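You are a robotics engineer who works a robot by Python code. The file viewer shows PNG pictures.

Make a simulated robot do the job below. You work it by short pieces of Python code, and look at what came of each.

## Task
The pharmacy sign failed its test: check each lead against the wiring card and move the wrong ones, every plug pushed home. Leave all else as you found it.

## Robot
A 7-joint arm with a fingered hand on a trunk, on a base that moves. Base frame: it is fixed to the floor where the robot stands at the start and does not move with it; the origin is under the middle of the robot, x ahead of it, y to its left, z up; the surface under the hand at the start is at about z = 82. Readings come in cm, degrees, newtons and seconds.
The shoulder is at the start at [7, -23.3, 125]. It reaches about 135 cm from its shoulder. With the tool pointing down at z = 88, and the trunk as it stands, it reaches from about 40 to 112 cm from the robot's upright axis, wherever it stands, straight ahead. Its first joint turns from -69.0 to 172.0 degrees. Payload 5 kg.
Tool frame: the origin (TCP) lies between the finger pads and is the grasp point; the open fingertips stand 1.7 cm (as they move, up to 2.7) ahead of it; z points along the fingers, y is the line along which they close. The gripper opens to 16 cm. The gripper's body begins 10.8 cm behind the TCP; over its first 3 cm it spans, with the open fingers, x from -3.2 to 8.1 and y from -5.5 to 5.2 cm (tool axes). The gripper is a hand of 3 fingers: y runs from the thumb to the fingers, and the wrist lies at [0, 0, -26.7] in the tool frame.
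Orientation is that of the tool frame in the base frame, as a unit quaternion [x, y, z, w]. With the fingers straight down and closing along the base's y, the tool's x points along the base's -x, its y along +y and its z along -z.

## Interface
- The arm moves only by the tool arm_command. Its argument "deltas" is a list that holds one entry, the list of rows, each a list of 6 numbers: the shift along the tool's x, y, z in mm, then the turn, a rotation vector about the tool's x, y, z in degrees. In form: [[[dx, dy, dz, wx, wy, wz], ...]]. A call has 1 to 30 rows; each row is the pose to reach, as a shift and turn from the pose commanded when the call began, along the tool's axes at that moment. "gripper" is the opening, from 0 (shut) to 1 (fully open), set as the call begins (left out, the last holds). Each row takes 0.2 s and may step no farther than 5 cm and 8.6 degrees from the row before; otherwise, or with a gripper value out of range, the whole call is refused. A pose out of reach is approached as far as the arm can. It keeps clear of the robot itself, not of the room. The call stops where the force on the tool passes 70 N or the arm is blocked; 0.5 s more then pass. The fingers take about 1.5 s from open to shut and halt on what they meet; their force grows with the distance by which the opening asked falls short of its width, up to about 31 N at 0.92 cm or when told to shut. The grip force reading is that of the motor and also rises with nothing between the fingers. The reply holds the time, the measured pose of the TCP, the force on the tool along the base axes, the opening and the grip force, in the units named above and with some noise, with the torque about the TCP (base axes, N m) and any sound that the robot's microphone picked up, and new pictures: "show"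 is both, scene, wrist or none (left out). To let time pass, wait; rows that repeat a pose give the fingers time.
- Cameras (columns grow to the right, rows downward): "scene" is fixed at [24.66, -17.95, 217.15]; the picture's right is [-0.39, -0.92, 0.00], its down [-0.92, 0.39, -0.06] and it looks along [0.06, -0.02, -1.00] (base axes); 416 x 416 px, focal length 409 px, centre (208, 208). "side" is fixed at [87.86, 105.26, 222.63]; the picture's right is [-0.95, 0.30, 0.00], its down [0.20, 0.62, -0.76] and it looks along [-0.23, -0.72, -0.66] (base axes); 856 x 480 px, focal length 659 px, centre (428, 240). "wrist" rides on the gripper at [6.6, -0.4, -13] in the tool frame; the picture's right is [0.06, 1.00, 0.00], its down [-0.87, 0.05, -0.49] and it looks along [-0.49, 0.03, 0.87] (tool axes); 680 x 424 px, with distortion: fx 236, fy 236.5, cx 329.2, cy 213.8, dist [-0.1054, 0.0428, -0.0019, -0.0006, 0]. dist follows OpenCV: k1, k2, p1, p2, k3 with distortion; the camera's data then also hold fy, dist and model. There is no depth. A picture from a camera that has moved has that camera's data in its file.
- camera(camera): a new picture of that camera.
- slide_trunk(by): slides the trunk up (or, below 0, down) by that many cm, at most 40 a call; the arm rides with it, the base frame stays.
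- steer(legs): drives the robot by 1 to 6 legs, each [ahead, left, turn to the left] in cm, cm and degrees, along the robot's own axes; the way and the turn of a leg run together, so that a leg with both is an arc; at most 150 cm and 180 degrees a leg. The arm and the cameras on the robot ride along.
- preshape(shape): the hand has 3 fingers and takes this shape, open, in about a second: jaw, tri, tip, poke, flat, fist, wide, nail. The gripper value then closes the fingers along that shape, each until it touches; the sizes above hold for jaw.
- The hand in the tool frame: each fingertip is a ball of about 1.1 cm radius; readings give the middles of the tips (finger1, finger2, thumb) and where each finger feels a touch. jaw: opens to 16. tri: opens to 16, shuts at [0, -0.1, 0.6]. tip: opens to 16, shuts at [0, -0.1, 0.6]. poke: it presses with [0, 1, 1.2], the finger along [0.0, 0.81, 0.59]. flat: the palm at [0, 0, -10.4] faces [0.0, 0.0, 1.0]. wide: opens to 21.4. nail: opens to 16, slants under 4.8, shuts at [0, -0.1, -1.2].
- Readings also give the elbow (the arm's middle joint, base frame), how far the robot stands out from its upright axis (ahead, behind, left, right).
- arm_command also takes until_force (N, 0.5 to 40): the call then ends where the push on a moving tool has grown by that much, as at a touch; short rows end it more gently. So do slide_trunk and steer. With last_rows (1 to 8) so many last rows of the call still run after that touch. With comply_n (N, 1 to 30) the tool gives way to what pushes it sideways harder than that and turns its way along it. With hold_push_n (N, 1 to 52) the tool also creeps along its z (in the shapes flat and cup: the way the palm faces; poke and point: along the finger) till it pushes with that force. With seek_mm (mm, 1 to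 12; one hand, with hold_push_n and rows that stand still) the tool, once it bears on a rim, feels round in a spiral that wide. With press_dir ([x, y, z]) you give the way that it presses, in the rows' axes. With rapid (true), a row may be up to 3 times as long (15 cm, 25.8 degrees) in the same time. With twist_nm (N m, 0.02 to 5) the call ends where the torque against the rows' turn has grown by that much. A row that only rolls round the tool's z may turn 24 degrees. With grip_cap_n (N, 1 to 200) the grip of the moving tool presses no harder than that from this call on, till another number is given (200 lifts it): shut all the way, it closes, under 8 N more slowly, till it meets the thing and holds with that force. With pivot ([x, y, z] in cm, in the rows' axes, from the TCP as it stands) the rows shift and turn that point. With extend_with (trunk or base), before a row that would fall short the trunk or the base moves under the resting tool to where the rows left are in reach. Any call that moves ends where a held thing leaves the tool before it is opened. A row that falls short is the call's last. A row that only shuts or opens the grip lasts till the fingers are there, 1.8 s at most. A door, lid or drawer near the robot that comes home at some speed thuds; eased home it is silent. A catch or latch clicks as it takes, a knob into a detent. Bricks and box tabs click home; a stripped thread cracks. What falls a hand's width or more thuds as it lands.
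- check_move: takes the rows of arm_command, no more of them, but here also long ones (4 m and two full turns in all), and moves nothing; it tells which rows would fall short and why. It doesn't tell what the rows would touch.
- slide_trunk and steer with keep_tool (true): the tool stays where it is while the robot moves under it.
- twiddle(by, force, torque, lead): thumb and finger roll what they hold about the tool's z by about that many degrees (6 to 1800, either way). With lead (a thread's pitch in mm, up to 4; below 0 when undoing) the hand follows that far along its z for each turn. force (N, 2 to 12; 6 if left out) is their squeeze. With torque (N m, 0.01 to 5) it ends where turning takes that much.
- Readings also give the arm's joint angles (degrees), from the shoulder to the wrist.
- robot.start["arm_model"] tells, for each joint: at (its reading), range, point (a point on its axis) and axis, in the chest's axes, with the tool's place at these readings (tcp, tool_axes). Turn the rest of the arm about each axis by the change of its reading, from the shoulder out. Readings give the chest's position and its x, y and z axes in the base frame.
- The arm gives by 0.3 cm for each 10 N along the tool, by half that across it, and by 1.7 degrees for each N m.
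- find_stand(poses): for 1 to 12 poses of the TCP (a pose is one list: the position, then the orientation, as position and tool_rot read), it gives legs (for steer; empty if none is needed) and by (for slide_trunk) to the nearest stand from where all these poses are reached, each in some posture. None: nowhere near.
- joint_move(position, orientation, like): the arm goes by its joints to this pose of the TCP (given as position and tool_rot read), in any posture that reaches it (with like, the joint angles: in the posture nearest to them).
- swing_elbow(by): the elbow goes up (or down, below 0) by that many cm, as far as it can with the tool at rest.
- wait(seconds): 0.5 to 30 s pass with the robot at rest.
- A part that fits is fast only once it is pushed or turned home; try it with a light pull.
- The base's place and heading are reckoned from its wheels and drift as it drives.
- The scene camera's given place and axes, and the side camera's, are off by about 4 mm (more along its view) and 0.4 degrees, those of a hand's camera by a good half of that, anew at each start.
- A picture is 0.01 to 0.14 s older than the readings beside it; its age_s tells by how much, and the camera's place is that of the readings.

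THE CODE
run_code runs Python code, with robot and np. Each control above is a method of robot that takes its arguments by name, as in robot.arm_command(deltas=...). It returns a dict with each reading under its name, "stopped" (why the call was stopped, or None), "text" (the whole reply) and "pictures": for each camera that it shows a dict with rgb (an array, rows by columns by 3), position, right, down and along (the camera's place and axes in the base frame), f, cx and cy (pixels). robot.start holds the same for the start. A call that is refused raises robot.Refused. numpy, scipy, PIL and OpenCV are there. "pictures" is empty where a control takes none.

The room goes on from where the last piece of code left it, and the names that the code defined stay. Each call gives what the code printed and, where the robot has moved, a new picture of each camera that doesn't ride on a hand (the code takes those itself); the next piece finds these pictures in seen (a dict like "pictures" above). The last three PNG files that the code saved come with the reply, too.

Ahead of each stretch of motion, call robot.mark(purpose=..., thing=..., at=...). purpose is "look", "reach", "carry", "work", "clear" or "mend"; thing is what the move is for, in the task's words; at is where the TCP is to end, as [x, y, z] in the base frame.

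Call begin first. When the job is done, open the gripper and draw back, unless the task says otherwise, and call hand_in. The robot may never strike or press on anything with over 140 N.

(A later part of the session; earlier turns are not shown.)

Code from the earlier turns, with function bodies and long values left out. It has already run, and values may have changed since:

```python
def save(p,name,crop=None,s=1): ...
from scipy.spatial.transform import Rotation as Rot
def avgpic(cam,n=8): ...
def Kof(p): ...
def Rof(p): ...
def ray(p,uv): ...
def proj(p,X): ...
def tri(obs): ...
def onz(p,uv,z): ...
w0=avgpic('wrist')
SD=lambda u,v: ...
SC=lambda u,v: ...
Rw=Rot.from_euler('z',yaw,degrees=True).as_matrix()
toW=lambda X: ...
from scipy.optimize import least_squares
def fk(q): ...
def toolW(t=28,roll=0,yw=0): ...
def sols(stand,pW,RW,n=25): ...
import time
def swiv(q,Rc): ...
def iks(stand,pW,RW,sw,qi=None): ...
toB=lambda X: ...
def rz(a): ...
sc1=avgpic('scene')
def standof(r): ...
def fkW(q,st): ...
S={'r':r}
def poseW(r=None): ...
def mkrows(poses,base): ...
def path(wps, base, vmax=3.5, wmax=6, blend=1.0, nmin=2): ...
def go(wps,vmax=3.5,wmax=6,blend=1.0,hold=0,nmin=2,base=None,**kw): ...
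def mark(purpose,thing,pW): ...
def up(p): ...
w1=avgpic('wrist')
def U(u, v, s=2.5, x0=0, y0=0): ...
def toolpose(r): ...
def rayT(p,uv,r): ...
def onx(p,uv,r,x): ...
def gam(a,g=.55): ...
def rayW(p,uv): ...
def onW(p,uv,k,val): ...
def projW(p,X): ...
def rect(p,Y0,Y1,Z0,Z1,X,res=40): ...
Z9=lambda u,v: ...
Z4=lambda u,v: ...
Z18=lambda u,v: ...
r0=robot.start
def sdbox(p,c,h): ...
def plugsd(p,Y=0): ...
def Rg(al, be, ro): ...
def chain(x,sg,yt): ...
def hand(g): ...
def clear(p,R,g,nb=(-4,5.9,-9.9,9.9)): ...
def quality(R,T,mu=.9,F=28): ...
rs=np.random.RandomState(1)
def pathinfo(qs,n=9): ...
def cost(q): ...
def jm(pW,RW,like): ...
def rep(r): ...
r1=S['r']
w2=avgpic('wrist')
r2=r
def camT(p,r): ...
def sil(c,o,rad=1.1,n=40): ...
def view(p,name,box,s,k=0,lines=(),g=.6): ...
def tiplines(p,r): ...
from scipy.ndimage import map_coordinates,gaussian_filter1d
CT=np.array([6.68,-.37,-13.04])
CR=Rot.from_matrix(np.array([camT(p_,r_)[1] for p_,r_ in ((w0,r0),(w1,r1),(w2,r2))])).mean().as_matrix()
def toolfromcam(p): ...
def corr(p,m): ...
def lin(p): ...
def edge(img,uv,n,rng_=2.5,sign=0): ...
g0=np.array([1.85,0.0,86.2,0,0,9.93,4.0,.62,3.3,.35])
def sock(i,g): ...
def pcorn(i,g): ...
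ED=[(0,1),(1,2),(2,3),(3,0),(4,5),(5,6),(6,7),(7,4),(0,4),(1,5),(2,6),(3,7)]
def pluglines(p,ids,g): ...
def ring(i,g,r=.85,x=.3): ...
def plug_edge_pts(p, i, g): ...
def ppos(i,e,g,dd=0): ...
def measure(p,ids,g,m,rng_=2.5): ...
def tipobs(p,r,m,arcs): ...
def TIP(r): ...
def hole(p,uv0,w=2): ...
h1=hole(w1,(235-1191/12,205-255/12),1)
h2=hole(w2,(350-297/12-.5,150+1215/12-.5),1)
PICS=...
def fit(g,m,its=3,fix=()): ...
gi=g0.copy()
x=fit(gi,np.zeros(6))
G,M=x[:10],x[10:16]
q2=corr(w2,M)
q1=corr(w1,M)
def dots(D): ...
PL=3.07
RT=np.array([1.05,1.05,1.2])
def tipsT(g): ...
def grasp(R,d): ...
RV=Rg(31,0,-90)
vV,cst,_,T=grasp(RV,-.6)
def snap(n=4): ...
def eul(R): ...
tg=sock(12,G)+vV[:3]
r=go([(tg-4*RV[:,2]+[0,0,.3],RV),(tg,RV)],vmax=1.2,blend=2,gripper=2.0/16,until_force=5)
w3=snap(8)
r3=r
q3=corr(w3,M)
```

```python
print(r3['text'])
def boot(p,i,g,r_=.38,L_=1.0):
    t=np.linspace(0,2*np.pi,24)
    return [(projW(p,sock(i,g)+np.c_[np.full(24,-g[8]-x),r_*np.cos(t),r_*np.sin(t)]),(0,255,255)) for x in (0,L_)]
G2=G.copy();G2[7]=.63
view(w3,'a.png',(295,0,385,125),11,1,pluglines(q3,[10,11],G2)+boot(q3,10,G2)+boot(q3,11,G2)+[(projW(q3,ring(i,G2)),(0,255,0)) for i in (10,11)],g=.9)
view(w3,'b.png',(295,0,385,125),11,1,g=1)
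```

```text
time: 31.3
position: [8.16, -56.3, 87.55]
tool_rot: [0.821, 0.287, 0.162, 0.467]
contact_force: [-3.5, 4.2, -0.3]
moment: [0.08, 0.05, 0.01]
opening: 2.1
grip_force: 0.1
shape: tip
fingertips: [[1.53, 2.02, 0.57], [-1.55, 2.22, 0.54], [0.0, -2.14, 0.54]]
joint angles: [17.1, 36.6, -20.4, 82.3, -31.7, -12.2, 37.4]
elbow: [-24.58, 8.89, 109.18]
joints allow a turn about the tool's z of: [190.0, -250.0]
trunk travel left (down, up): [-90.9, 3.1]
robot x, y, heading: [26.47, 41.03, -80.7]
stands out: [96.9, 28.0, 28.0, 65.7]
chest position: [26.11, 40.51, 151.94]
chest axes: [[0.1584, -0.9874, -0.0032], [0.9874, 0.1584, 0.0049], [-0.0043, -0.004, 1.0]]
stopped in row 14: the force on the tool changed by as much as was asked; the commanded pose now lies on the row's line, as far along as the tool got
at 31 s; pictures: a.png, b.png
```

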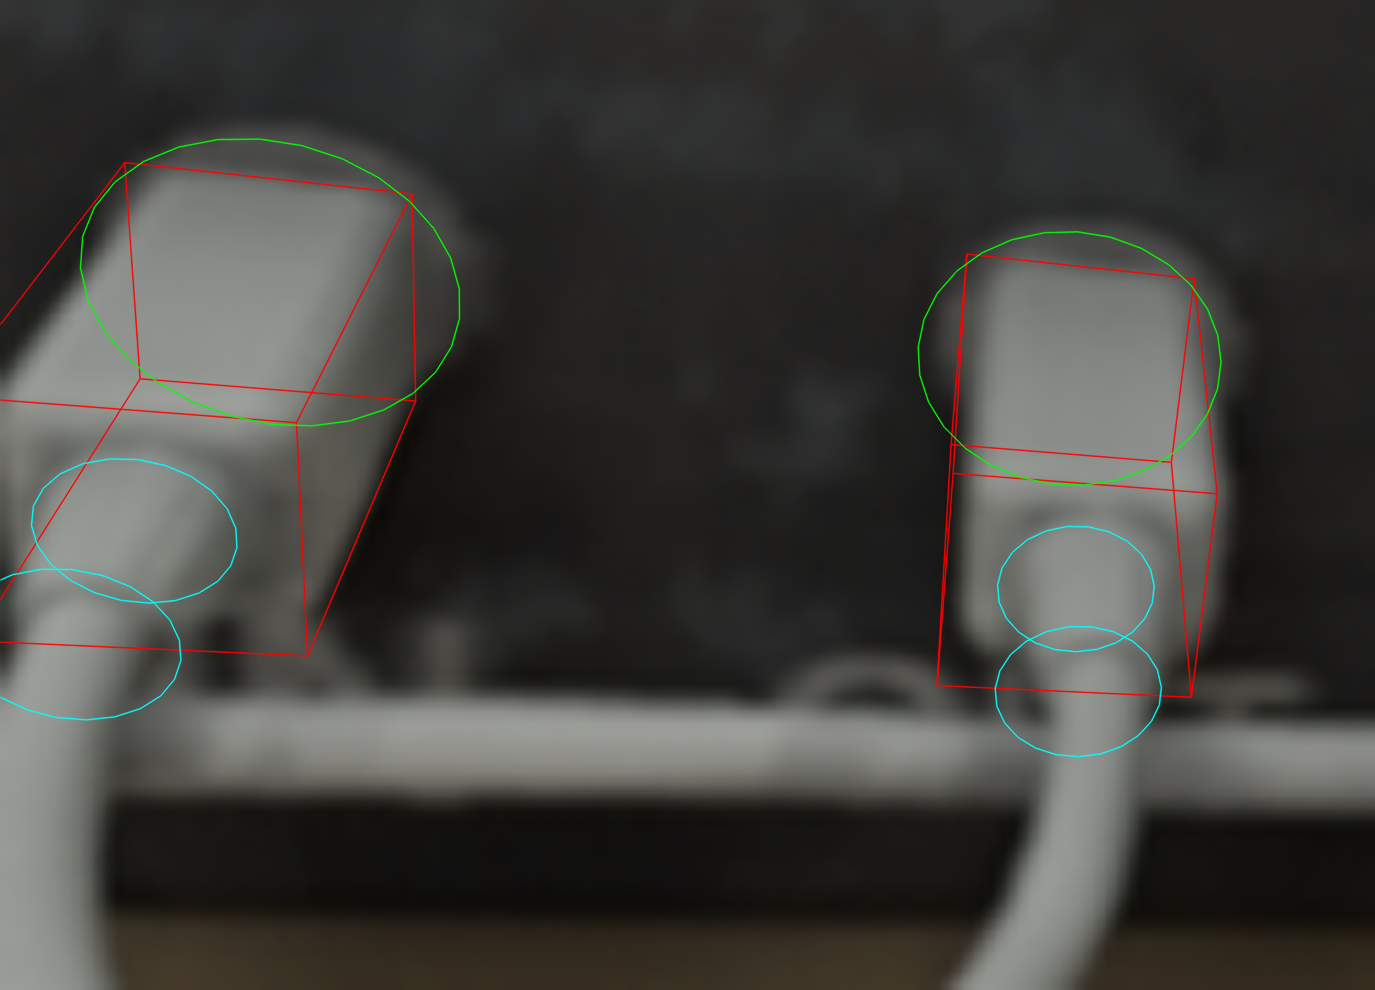

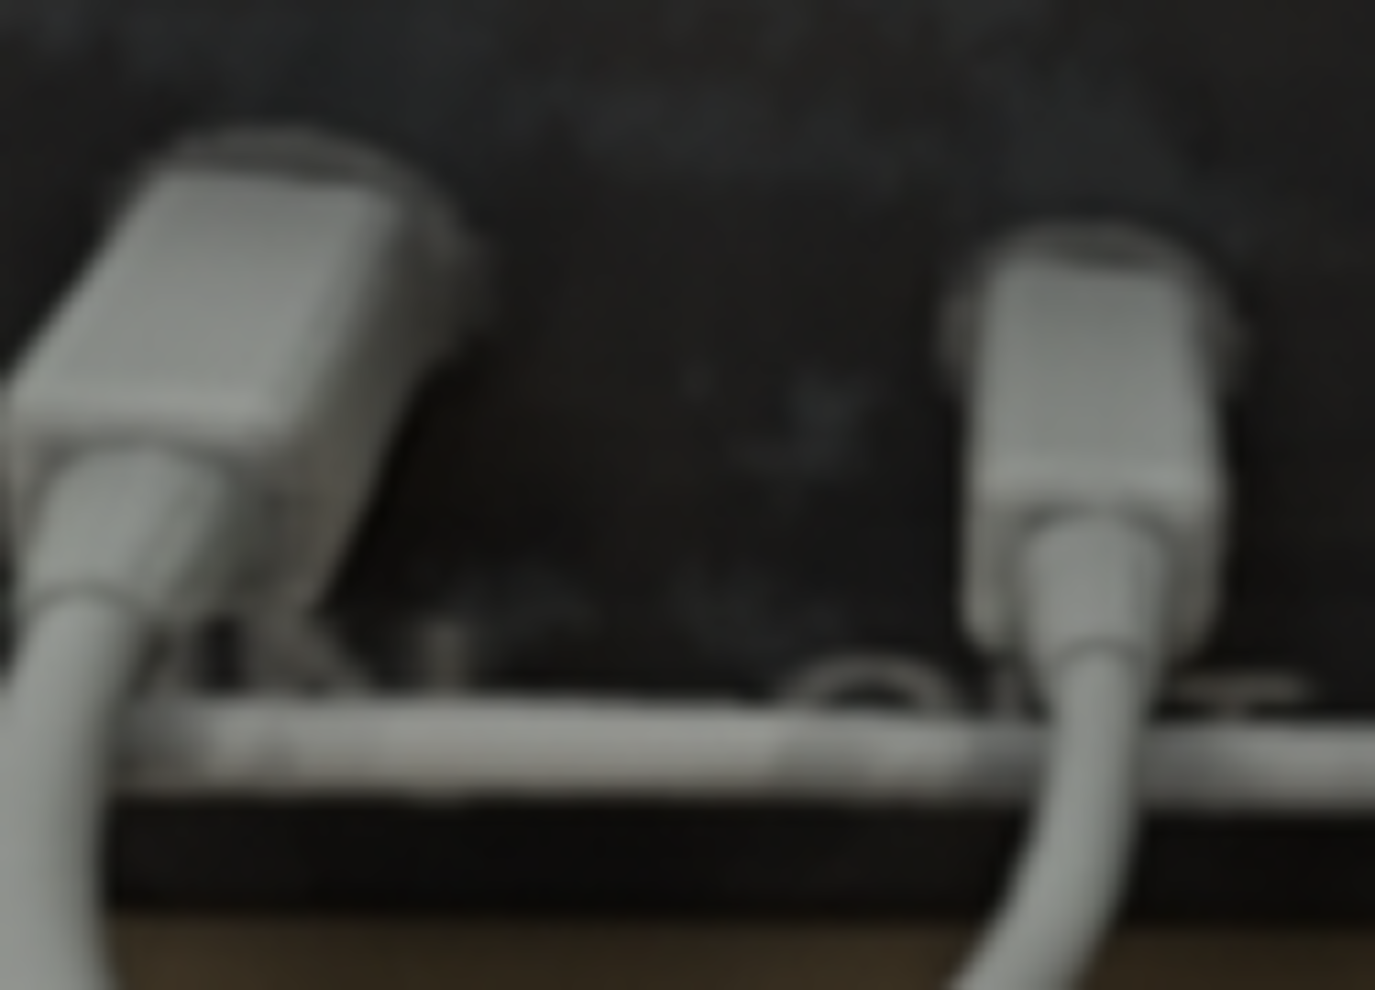

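```python
HW=.61;PL=3.1
vV,cst,_,T=grasp(RV,-.55);print(vV.round(2))
tg=sock(12,G)+vV[:3]
a=S['act'][0].copy();S['cmd']=(a+[.08,0,0],S['act'][1])
mark('reach','white lead plug in letter C IN',tg)
r=go([(a+[-.15,0,-.3],RV),([-2.6,tg[1],tg[2]+.05],RV),(tg,RV)],vmax=.55,blend=.6,until_force=6)
w4=snap(8);r4=r;print(tg.round(2),S['act'][0].round(2),eul(S['act'][1]))
q4=corr(w4,M)
save(gam(np.rot90(w4['rgb'],1),.7),'w.png',s=2)
view(w4,'a.png',(265,130,395,290),8,1,pluglines(q4,[12,13],G2))
```

```text
[-3.17  0.    0.09  1.08]
t 32.8 stop stopped in row 5: the force on the tool changed by as much as was asked; the commanded pose now lies on the row's line, as far along as the tool got p [ -2.51 -59.3   86.58] al/be/ro [ 31.2  -0.1 -90. ] F [-6.  -0.1  2.6] M [-0.02  0.1   0.03] open 2.07 grip 0.1 elb [-74. -44. 109.] q [17, 36, -21, 81, -32, -12, 37] tips [[1.53, 2.02, 0.57], [-1.55, 2.22, 0.54], [-0.06, -2.09, 0.4]]
   > stopped in row 5: the force on the tool changed by as much as was asked; the commanded pose now lies on the row's line, as far along as the tool got
[ -1.21 -59.32  86.38] [ -2.59 -59.34  86.73] [ 31.16  -0.05 -90.07]
at 33 s; pictures: scene, side, w.png, a.png
```

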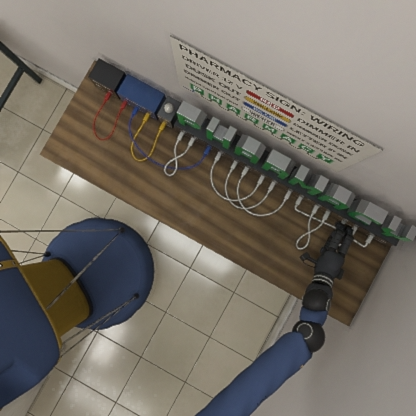

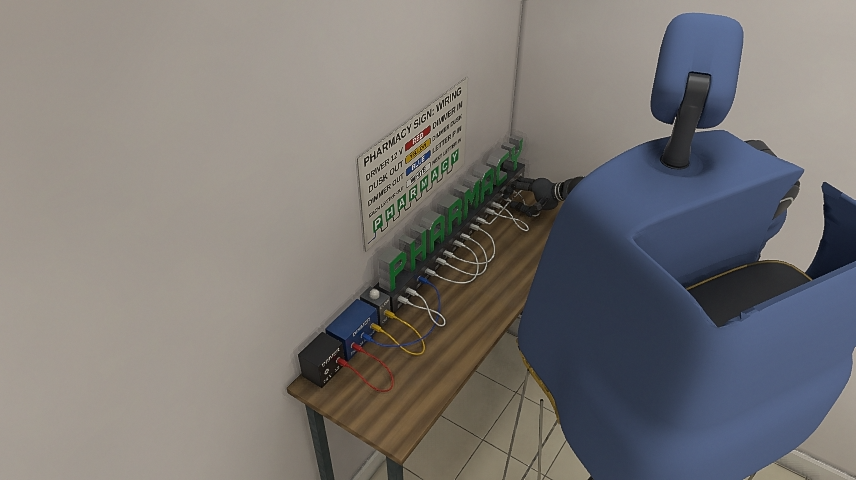

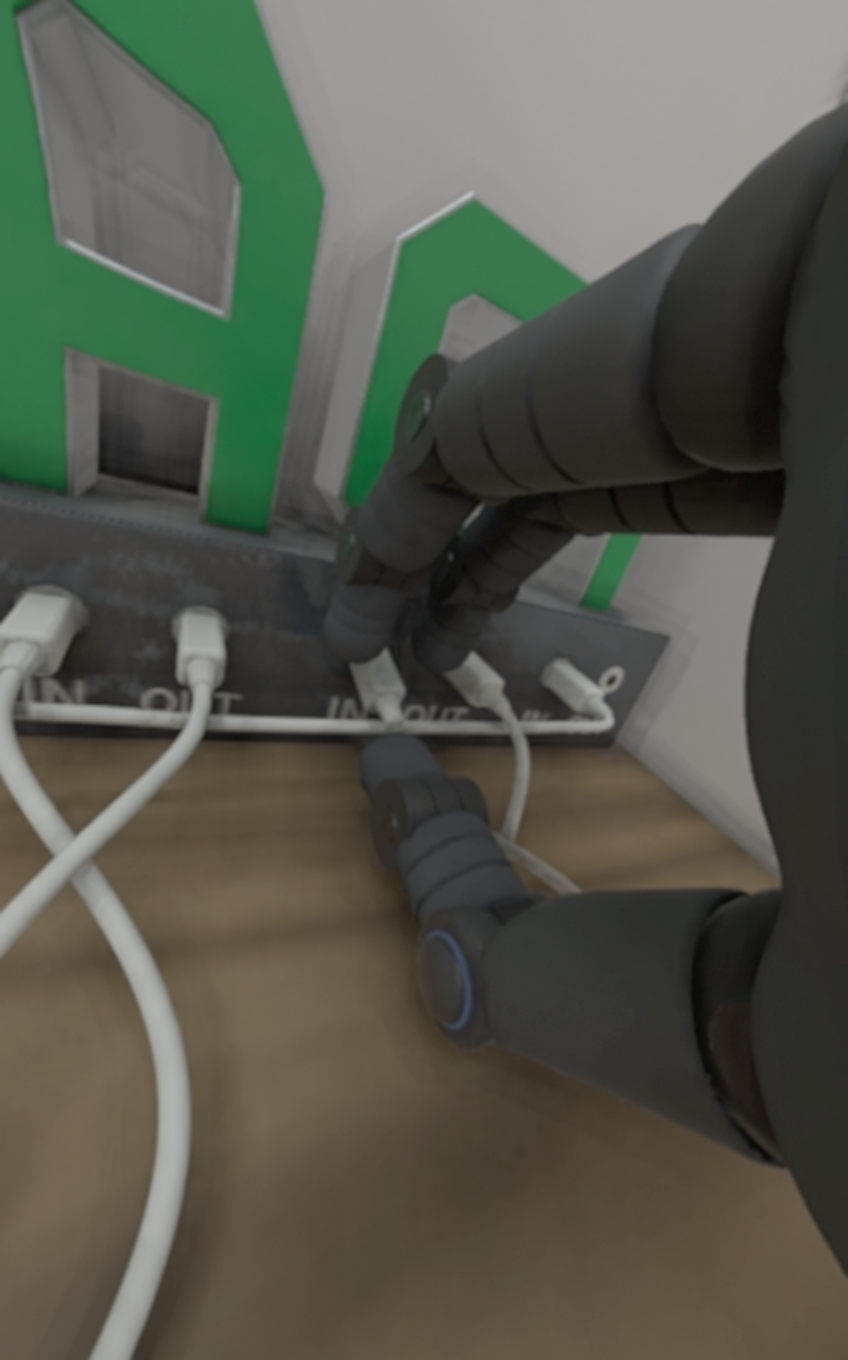

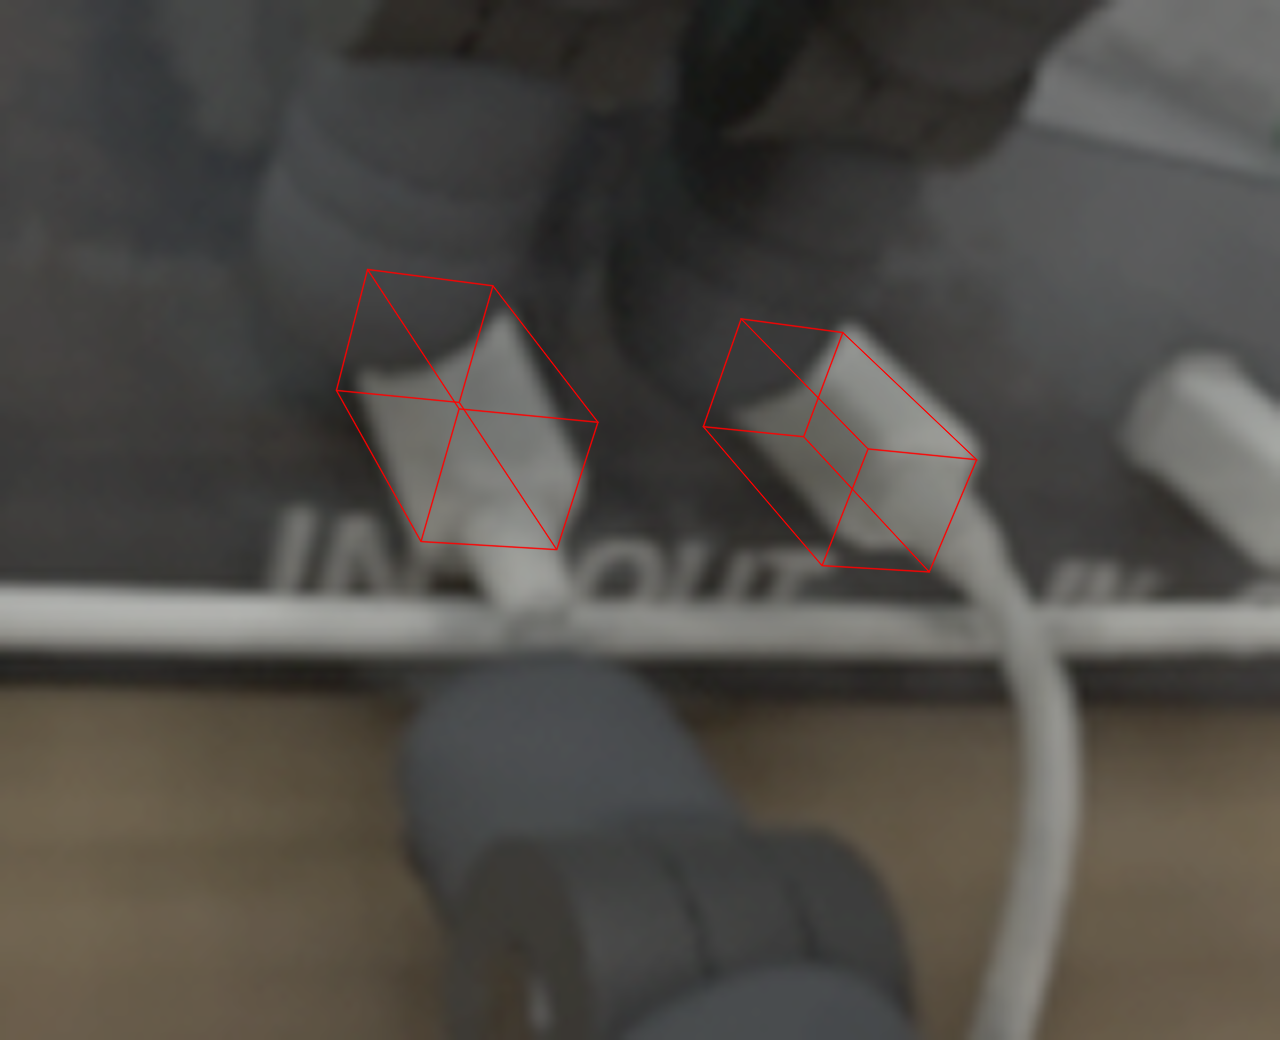

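```python
A13=lambda u,v:(285+(u+.5)/13-.5,175+(v+.5)/13-.5)
ref=onW(sc1,A13(752,640),2,86.3);print('s12 body centre in scene',ref,'model',sock(12,G)+[-1.7,0,0])
off=sock(12,G)+[-1.7,0,0]-ref
for uv in [(140,440),(410,600),(580,700),(760,800),(1020,932)]: print('e',(onW(sc1,A13(*uv),2,85.8)+off*[1,1,0]).round(2))
R22=lambda u,v:(679-((v+.5)/2.2-.5),(u+.5)/2.2-.5)
for Xe in (-2.8,-3.3): print([onW(q2,R22(*uv),0,Xe).round(2) for uv in [(80,810),(200,818),(310,821),(430,820),(500,817)]])
def segd(Q,a,b):
    t=np.clip((Q-a)@(b-a)/((b-a)@(b-a)),0,1);return np.linalg.norm(Q-a-t[:,None]*(b-a),axis=1)
def chain(x,sg,yt,th):
    tip=np.array([x,sg*yt,.55]);dip=np.array([x,sg*(yt+(1.5 if th else 1.95)-.1*(yt-1.75)),-1.2]);pip=np.array([x,sg*(6.05+.2*(yt-1.75)),-4.9]);b=np.array([x,sg*4,-10.8])
    s=np.linspace(0,1,8)[:,None];r_=1.2 if th else 1.05
    return np.r_[tip+(dip-tip)*s,dip+(pip-dip)*s,pip+(b-pip)*s],np.r_[np.full(8,r_),np.linspace(r_+.05,r_+.25,8),np.full(8,r_+.3)]
def hand(g):
    cs=[chain(1.5,1,g/2+1.08,0),chain(-1.5,1,g/2+1.08,0),chain(0,-1,g/2+1.22,1)]
    body=[[x,y,z] for x in(-2,2) for y in(-4.2,4.2) for z in(-12.3,-15.2)]
    return np.r_[cs[0][0],cs[1][0],cs[2][0],body,[[6.6,-.4,-13],[0,0,-19],[0,0,-26.7]]],np.r_[cs[0][1],cs[1][1],cs[2][1],[1.5]*8,[2.2,4.2,5.5]]
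def clear(p,R,g,nb=(-4.02,5.83,-9.85,9.85),wall=-99):
    Pn,rad=hand(g);Q=Pn@R.T+p
    face=np.minimum(sdbox(Q,np.array([4,0,-.7]),np.array([4,99,3.7])),sdbox(Q,np.array([4,0,8]),np.array([2.8,99,7])))
    return np.array([(Q[:,2]+4.4-rad).min(),(face-rad).min(),min((plugsd(Q,y)-rad).min() for y in nb),min((segd(Q,np.array([-3,y,0]),np.array([-4.1,y,0]))-.4-rad).min() for y in nb),(Q[:,1]-rad).min()-wall])
Rx=lambda a:Rot.from_euler('x',a,degrees=True).as_matrix()
def graspF(R,fc):
    # inner finger centre fc from the face
    def f(v):
        T=tipsT(v[3])@R.T+v[:3];return np.r_[plugsd(T)-RT,T[:2,0].max()+fc]
    s=least_squares(f,np.r_[np.array([-2.3,0,0])-R@np.array([0,0,.55]),1.]);return s.x,s.cost,tipsT(s.x[3])@R.T+s.x[:3]
for ro in (0,180):
 for al in (35,42,50,58):
  for lean in (0,10,18):
   for be in (0,-8,8):
    R=Rx(-lean)@Rg(al,be,ro);v,cst,T=graspF(R,1.3)
    if cst>1e-4: continue
    c=np.minimum(clear(v[:3],R,v[3]),clear(v[:3],R,v[3]+.7));qq=quality(R,T,.8)
    if c[:4].min()>-.1: print(ro,al,lean,be,v.round(2),c[:4].round(2),(T[:,0]+PL).round(2),T[:,2].round(2),qq.round(1))
```

```text
s12 body centre in scene [  1.00713069 -58.73749065  86.3       ] model [  0.25831135 -59.31859582  86.28737655]
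e [ -2.58 -43.88  85.8 ]
e [ -2.86 -51.59  85.8 ]
e [ -3.01 -56.43  85.8 ]
e [ -3.05 -61.46  85.8 ]
e [ -2.83 -68.58  85.8 ]
[array([ -2.8 , -46.78,  86.02]), array([ -2.8 , -51.23,  85.74]), array([ -2.8 , -56.02,  85.68]), array([ -2.8 , -62.28,  85.85]), array([ -2.8 , -66.58,  86.12])]
[array([ -3.3 , -46.87,  86.36]), array([ -3.3 , -51.21,  86.09]), array([ -3.3 , -55.89,  86.03]), array([ -3.3 , -61.99,  86.19]), array([ -3.3 , -66.19,  86.45])]
0 50 10 8 [-3.03  0.25  0.91  0.8 ] [ 3.17  0.23  0.03 -0.08] [ 1.8  -0.48  0.17] [ 1.62 -0.22  0.24] [0.  0.  0.  9.4 5.8 0. ]
0 50 18 8 [-3.02  0.37  0.8   0.77] [2.98 0.23 0.18 0.23] [ 1.8  -0.48  0.17] [ 1.66 -0.08 -0.07] [ 0.   0.   0.   0.  11.4  0. ]
0 58 0 8 [-3.07  0.18  1.29  0.72] [ 3.38  0.23  0.16 -0.07] [ 1.8  -0.72  0.07] [ 1.58 -0.01  0.87] [ 0.   0.   0.  13.2  0.   0. ]
0 58 10 0 [-2.89  0.31  1.02  0.75] [3.38 0.28 0.37 0.35] [ 1.8  -0.74  0.47] [ 1.55 -0.01  0.32] [0.  0.  0.  5.6 9.4 0. ]
0 58 10 8 [-3.07  0.35  1.17  0.64] [3.54 0.23 0.37 0.38] [ 1.8  -0.72  0.08] [1.65 0.15 0.48] [0 0 0 0 0 0]
0 58 18 8 [-3.07  0.46  1.03  0.62] [3.2  0.23 0.52 0.35] [ 1.8  -0.72  0.08] [1.66 0.26 0.15] [ 0.   0.   0.   0.  11.8  0. ]
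180 58 0 -8 [-3.07 -0.18  1.29  0.72] [ 3.38  0.23 -0.07  0.35] [-0.72  1.8   0.07] [-0.01  1.58  0.87] [ 0.   0.  13.2  0.   0.   0. ]
180 58 10 0 [-2.89 -0.01  0.88  1.05] [ 2.65  0.28 -0.06  0.4 ] [-0.74  1.8   0.47] [-0.68  0.88  0.77] [ 0.   0.  21.6  0.   0.   0. ]
180 58 10 -8 [-3.08  0.03  1.33  0.79] [3.1  0.23 0.32 0.42] [-0.72  1.8   0.06] [-0.23  1.4   1.2 ] [ 0.   0.  19.1  0.   0.   0. ]
at 33 s; pictures: none, as the robot has not moved
```

```python
ys=np.linspace(3.2,1.0,111)
def close(R,p):
    T=[];yy=[]
    for k,(x,sg,z,ymin) in enumerate([(1.5,1,.58,1.08),(-1.5,1,.58,1.08),(0,-1,.5,1.22)]):
        Q=np.c_[np.full(len(ys),x),sg*ys,np.full(len(ys),z)]@R.T+p;d=plugsd(Q)-RT[k];j=np.argmax(d<0)
        if d[j]>=0 or j==0: return None
        f=d[j-1]/(d[j-1]-d[j]);T.append(Q[j-1]+f*(Q[j]-Q[j-1]));yy.append(ys[j-1]+f*(ys[j]-ys[j-1])-ymin)
    return np.array(T),np.array(yy)
def place(R,fc,h,lean):
    upv=Rx(-lean)@np.array([0,0,1.]);p=-R@np.array([0,0,.55])+h*upv+[-2.3,0,0]
    for it in range(4):
        c=close(R,p)
        if c is None: return None
        T,yy=c;p=p+R[:,1]*(yy[:2].mean()-yy[2])/2;p[0]+=-fc-T[:2,0].max()
    c=close(R,p)
    return None if c is None else (p,*c)
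def evalg(ro,al,lean,be,fc,h,nb=(-4.02,5.83,-9.85,9.85),q=True):
    R=Rx(-lean)@Rg(al,be,ro);c=place(R,fc,h,lean)
    if c is None: return None
    p,T,yy=c
    if yy.min()<.12: return None
    cl=np.minimum(clear(p,R,2*yy.min(),nb),clear(p,R,2*yy.max()+.5,nb))
    return R,p,T,yy,cl
res=[];t0=time.time()
while time.time()-t0<45:
    a=(rs.choice([0,180]),rs.uniform(20,62),rs.uniform(0,38),rs.uniform(-16,16),rs.uniform(1.2,1.7),rs.uniform(-.3,.5))
    e=evalg(*a)
    if e is None: continue
    R,p,T,yy,cl=e
    if cl[:4].min()<0: continue
    qq=quality(R,T,.8)
    if qq.min()>1: res.append((cl[:4].min(),*a,*cl[1:4],*yy,*(T[:,0]+PL),*qq))
res=np.array(res);print(len(res))
np.set_printoptions(linewidth=200)
print('min ro al lean be fc h | face nb boot | closure | d | pull push lat')
for row in res[np.argsort(-res[:,0])][:45]: print(' '.join('%.2f'%v if (i not in(1,2,3,4) and i<16) else '%.0f'%v for i,v in enumerate(row)))
```

```text
152
min ro al lean be fc h | face nb boot | closure | d | pull push lat
0.51 0 59 1 -14 1.57 0.39 0.54 0.51 0.62 0.39 0.42 0.41 1.53 -0.99 0.96 5 60 1 12 1 1
0.43 0 55 2 -12 1.60 0.31 0.56 0.43 0.43 0.39 0.47 0.43 1.50 -0.92 0.90 5 68 2 11 1 1
0.40 0 59 3 -14 1.51 0.32 0.47 0.40 0.55 0.38 0.52 0.45 1.59 -0.93 1.08 13 66 3 11 4 3
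0.40 0 55 2 -14 1.64 0.32 0.61 0.40 0.53 0.37 0.48 0.43 1.46 -0.95 0.95 6 67 2 10 1 2
0.35 0 55 1 -15 1.49 0.37 0.46 0.35 0.39 0.28 0.66 0.47 1.61 -0.86 1.17 13 62 2 11 3 1
0.33 0 59 4 -10 1.49 0.22 0.45 0.33 0.34 0.48 0.43 0.45 1.61 -0.90 0.89 8 72 2 12 3 3
0.32 0 57 3 -16 1.38 0.31 0.34 0.32 0.39 0.31 0.70 0.51 1.72 -0.81 1.32 21 67 5 10 6 4
0.31 0 59 4 -14 1.63 0.23 0.57 0.31 0.63 0.46 0.37 0.42 1.47 -1.00 0.96 7 71 2 10 1 4
0.31 0 51 0 -14 1.67 0.19 0.64 0.31 0.35 0.37 0.56 0.47 1.43 -0.87 0.98 18 69 4 10 5 4
0.30 0 61 3 -14 1.51 0.16 0.47 0.30 0.50 0.45 0.49 0.47 1.59 -0.95 1.09 12 71 3 10 3 7
0.30 0 55 2 -15 1.46 0.28 0.43 0.30 0.37 0.31 0.68 0.50 1.64 -0.82 1.24 19 68 4 9 5 4
0.29 0 59 6 -11 1.47 0.32 0.43 0.29 0.50 0.42 0.46 0.44 1.63 -0.90 0.96 12 69 2 11 5 2
0.26 0 58 5 -10 1.56 0.27 0.50 0.26 0.39 0.48 0.36 0.42 1.54 -0.94 0.80 6 72 1 11 1 2
0.26 0 53 1 -15 1.67 0.12 0.63 0.26 0.45 0.41 0.53 0.47 1.43 -0.90 1.05 20 70 4 9 5 6
0.23 0 58 2 -15 1.39 0.24 0.35 0.23 0.30 0.36 0.66 0.51 1.71 -0.82 1.24 20 70 5 10 5 5
0.23 0 57 2 -15 1.55 0.08 0.52 0.23 0.44 0.43 0.55 0.49 1.55 -0.91 1.14 21 70 4 9 5 8
0.23 0 51 1 -13 1.64 0.08 0.61 0.23 0.28 0.42 0.54 0.48 1.46 -0.83 1.00 24 70 5 9 7 6
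0.22 0 48 1 -12 1.65 0.23 0.62 0.29 0.22 0.33 0.61 0.47 1.45 -0.79 0.97 20 70 3 10 6 2
0.22 0 61 1 -13 1.53 0.16 0.48 0.22 0.46 0.48 0.42 0.45 1.57 -0.98 0.99 6 72 2 11 1 6
0.22 0 58 3 -10 1.44 0.15 0.41 0.34 0.22 0.48 0.47 0.48 1.66 -0.86 0.92 12 72 2 12 3 4
0.20 0 58 0 -14 1.32 0.33 0.29 0.20 0.22 0.32 0.69 0.51 1.78 -0.79 1.24 18 68 3 12 5 3
0.20 0 55 2 -14 1.67 0.02 0.62 0.20 0.47 0.49 0.42 0.46 1.43 -0.95 0.98 19 70 4 8 4 8
0.19 0 60 2 -12 1.56 0.05 0.49 0.19 0.36 0.53 0.35 0.44 1.54 -0.98 0.90 8 71 2 10 1 7
0.19 0 56 5 -14 1.30 0.37 0.27 0.19 0.32 0.28 0.70 0.49 1.80 -0.73 1.26 21 68 2 11 8 1
0.19 0 60 5 -15 1.47 0.19 0.43 0.19 0.52 0.43 0.53 0.48 1.63 -0.91 1.15 19 71 4 9 5 6
0.18 0 56 2 -16 1.69 -0.01 0.64 0.18 0.57 0.49 0.41 0.45 1.41 -0.97 1.04 18 70 3 7 4 9
0.18 0 48 1 -15 1.59 0.16 0.56 0.18 0.24 0.33 0.68 0.51 1.51 -0.75 1.17 27 71 6 9 9 5
0.18 0 55 2 -15 1.68 -0.05 0.63 0.18 0.50 0.49 0.43 0.46 1.42 -0.93 1.04 20 70 4 8 4 8
0.18 0 60 6 -12 1.35 0.28 0.32 0.18 0.40 0.40 0.57 0.49 1.75 -0.82 1.13 22 71 4 11 8 3
0.17 0 55 3 -10 1.63 0.08 0.56 0.17 0.24 0.53 0.35 0.44 1.47 -0.93 0.77 10 69 2 10 2 5
0.17 0 60 2 -10 1.32 0.24 0.29 0.31 0.17 0.43 0.56 0.49 1.78 -0.79 1.04 18 74 3 13 5 3
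0.17 0 57 4 -14 1.30 0.24 0.26 0.17 0.25 0.34 0.71 0.52 1.80 -0.72 1.32 25 73 6 10 8 5
0.17 0 55 5 -9 1.57 0.20 0.52 0.17 0.28 0.48 0.41 0.44 1.53 -0.88 0.79 7 71 1 11 2 2
0.16 0 50 3 -15 1.68 0.34 0.65 0.16 0.49 0.27 0.59 0.43 1.42 -0.88 1.03 10 65 1 9 2 1
0.16 0 57 1 -15 1.30 0.26 0.26 0.16 0.21 0.32 0.74 0.53 1.80 -0.75 1.35 22 71 5 10 6 5
0.15 0 58 0 -10 1.51 0.07 0.46 0.16 0.15 0.50 0.44 0.47 1.59 -0.90 0.87 11 70 2 12 3 6
0.15 0 53 2 -11 1.60 0.00 0.56 0.15 0.20 0.50 0.46 0.48 1.50 -0.84 0.90 20 70 4 9 6 6
0.15 0 59 4 -12 1.31 0.09 0.27 0.21 0.15 0.44 0.60 0.52 1.79 -0.76 1.16 25 73 5 10 6 7
0.15 0 54 1 -9 1.69 -0.00 0.61 0.15 0.18 0.56 0.28 0.42 1.41 -0.95 0.70 8 66 1 10 2 4
0.15 0 60 8 -12 1.51 0.33 0.47 0.15 0.61 0.43 0.41 0.42 1.59 -0.95 0.96 12 68 2 10 5 2
0.14 0 60 1 -13 1.60 0.05 0.53 0.14 0.42 0.51 0.35 0.43 1.50 -1.00 0.92 8 72 2 10 1 7
0.14 0 55 2 -15 1.60 -0.06 0.56 0.14 0.43 0.46 0.52 0.49 1.50 -0.88 1.14 25 70 5 7 5 8
0.13 0 59 8 -9 1.33 0.31 0.30 0.13 0.37 0.45 0.48 0.47 1.77 -0.79 0.93 17 73 2 12 8 1
0.13 0 59 4 -14 1.26 0.07 0.22 0.13 0.18 0.40 0.70 0.55 1.84 -0.73 1.36 28 73 7 9 7 9
0.13 0 55 1 -15 1.62 -0.05 0.59 0.13 0.44 0.46 0.49 0.48 1.48 -0.91 1.10 22 71 5 8 5 8
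at 33 s; pictures: none, as the robot has not moved
```

```python
G2[7]=.6;G2[8]=3.1
view(w4,'a.png',(300,215,365,320),12,1,pluglines(q4,[13,14],G2)+boot(q4,14,G2,.27)+boot(q4,13,G2,.27),g=.8)
q2=corr(w2,M)
view(w2,'b.png',(300,185,345,265),16,1,pluglines(q2,[13,14],G2)+boot(q2,14,G2,.27)+boot(q2,13,G2,.27),g=.8)
sc3=avgpic('scene');save(gam(sc3['rgb']),'sc.png',(285,175,395,275),12)
print(onW(q4,(679-728/2,400/2),0,-1.9),onW(q4,(679-728/2,400/2),0,-2.9))
```

```text
[ -1.9        -59.80368923  85.30602764] [ -2.9        -59.21038211  85.9618387 ]
at 33 s; pictures: a.png, b.png, sc.png
```

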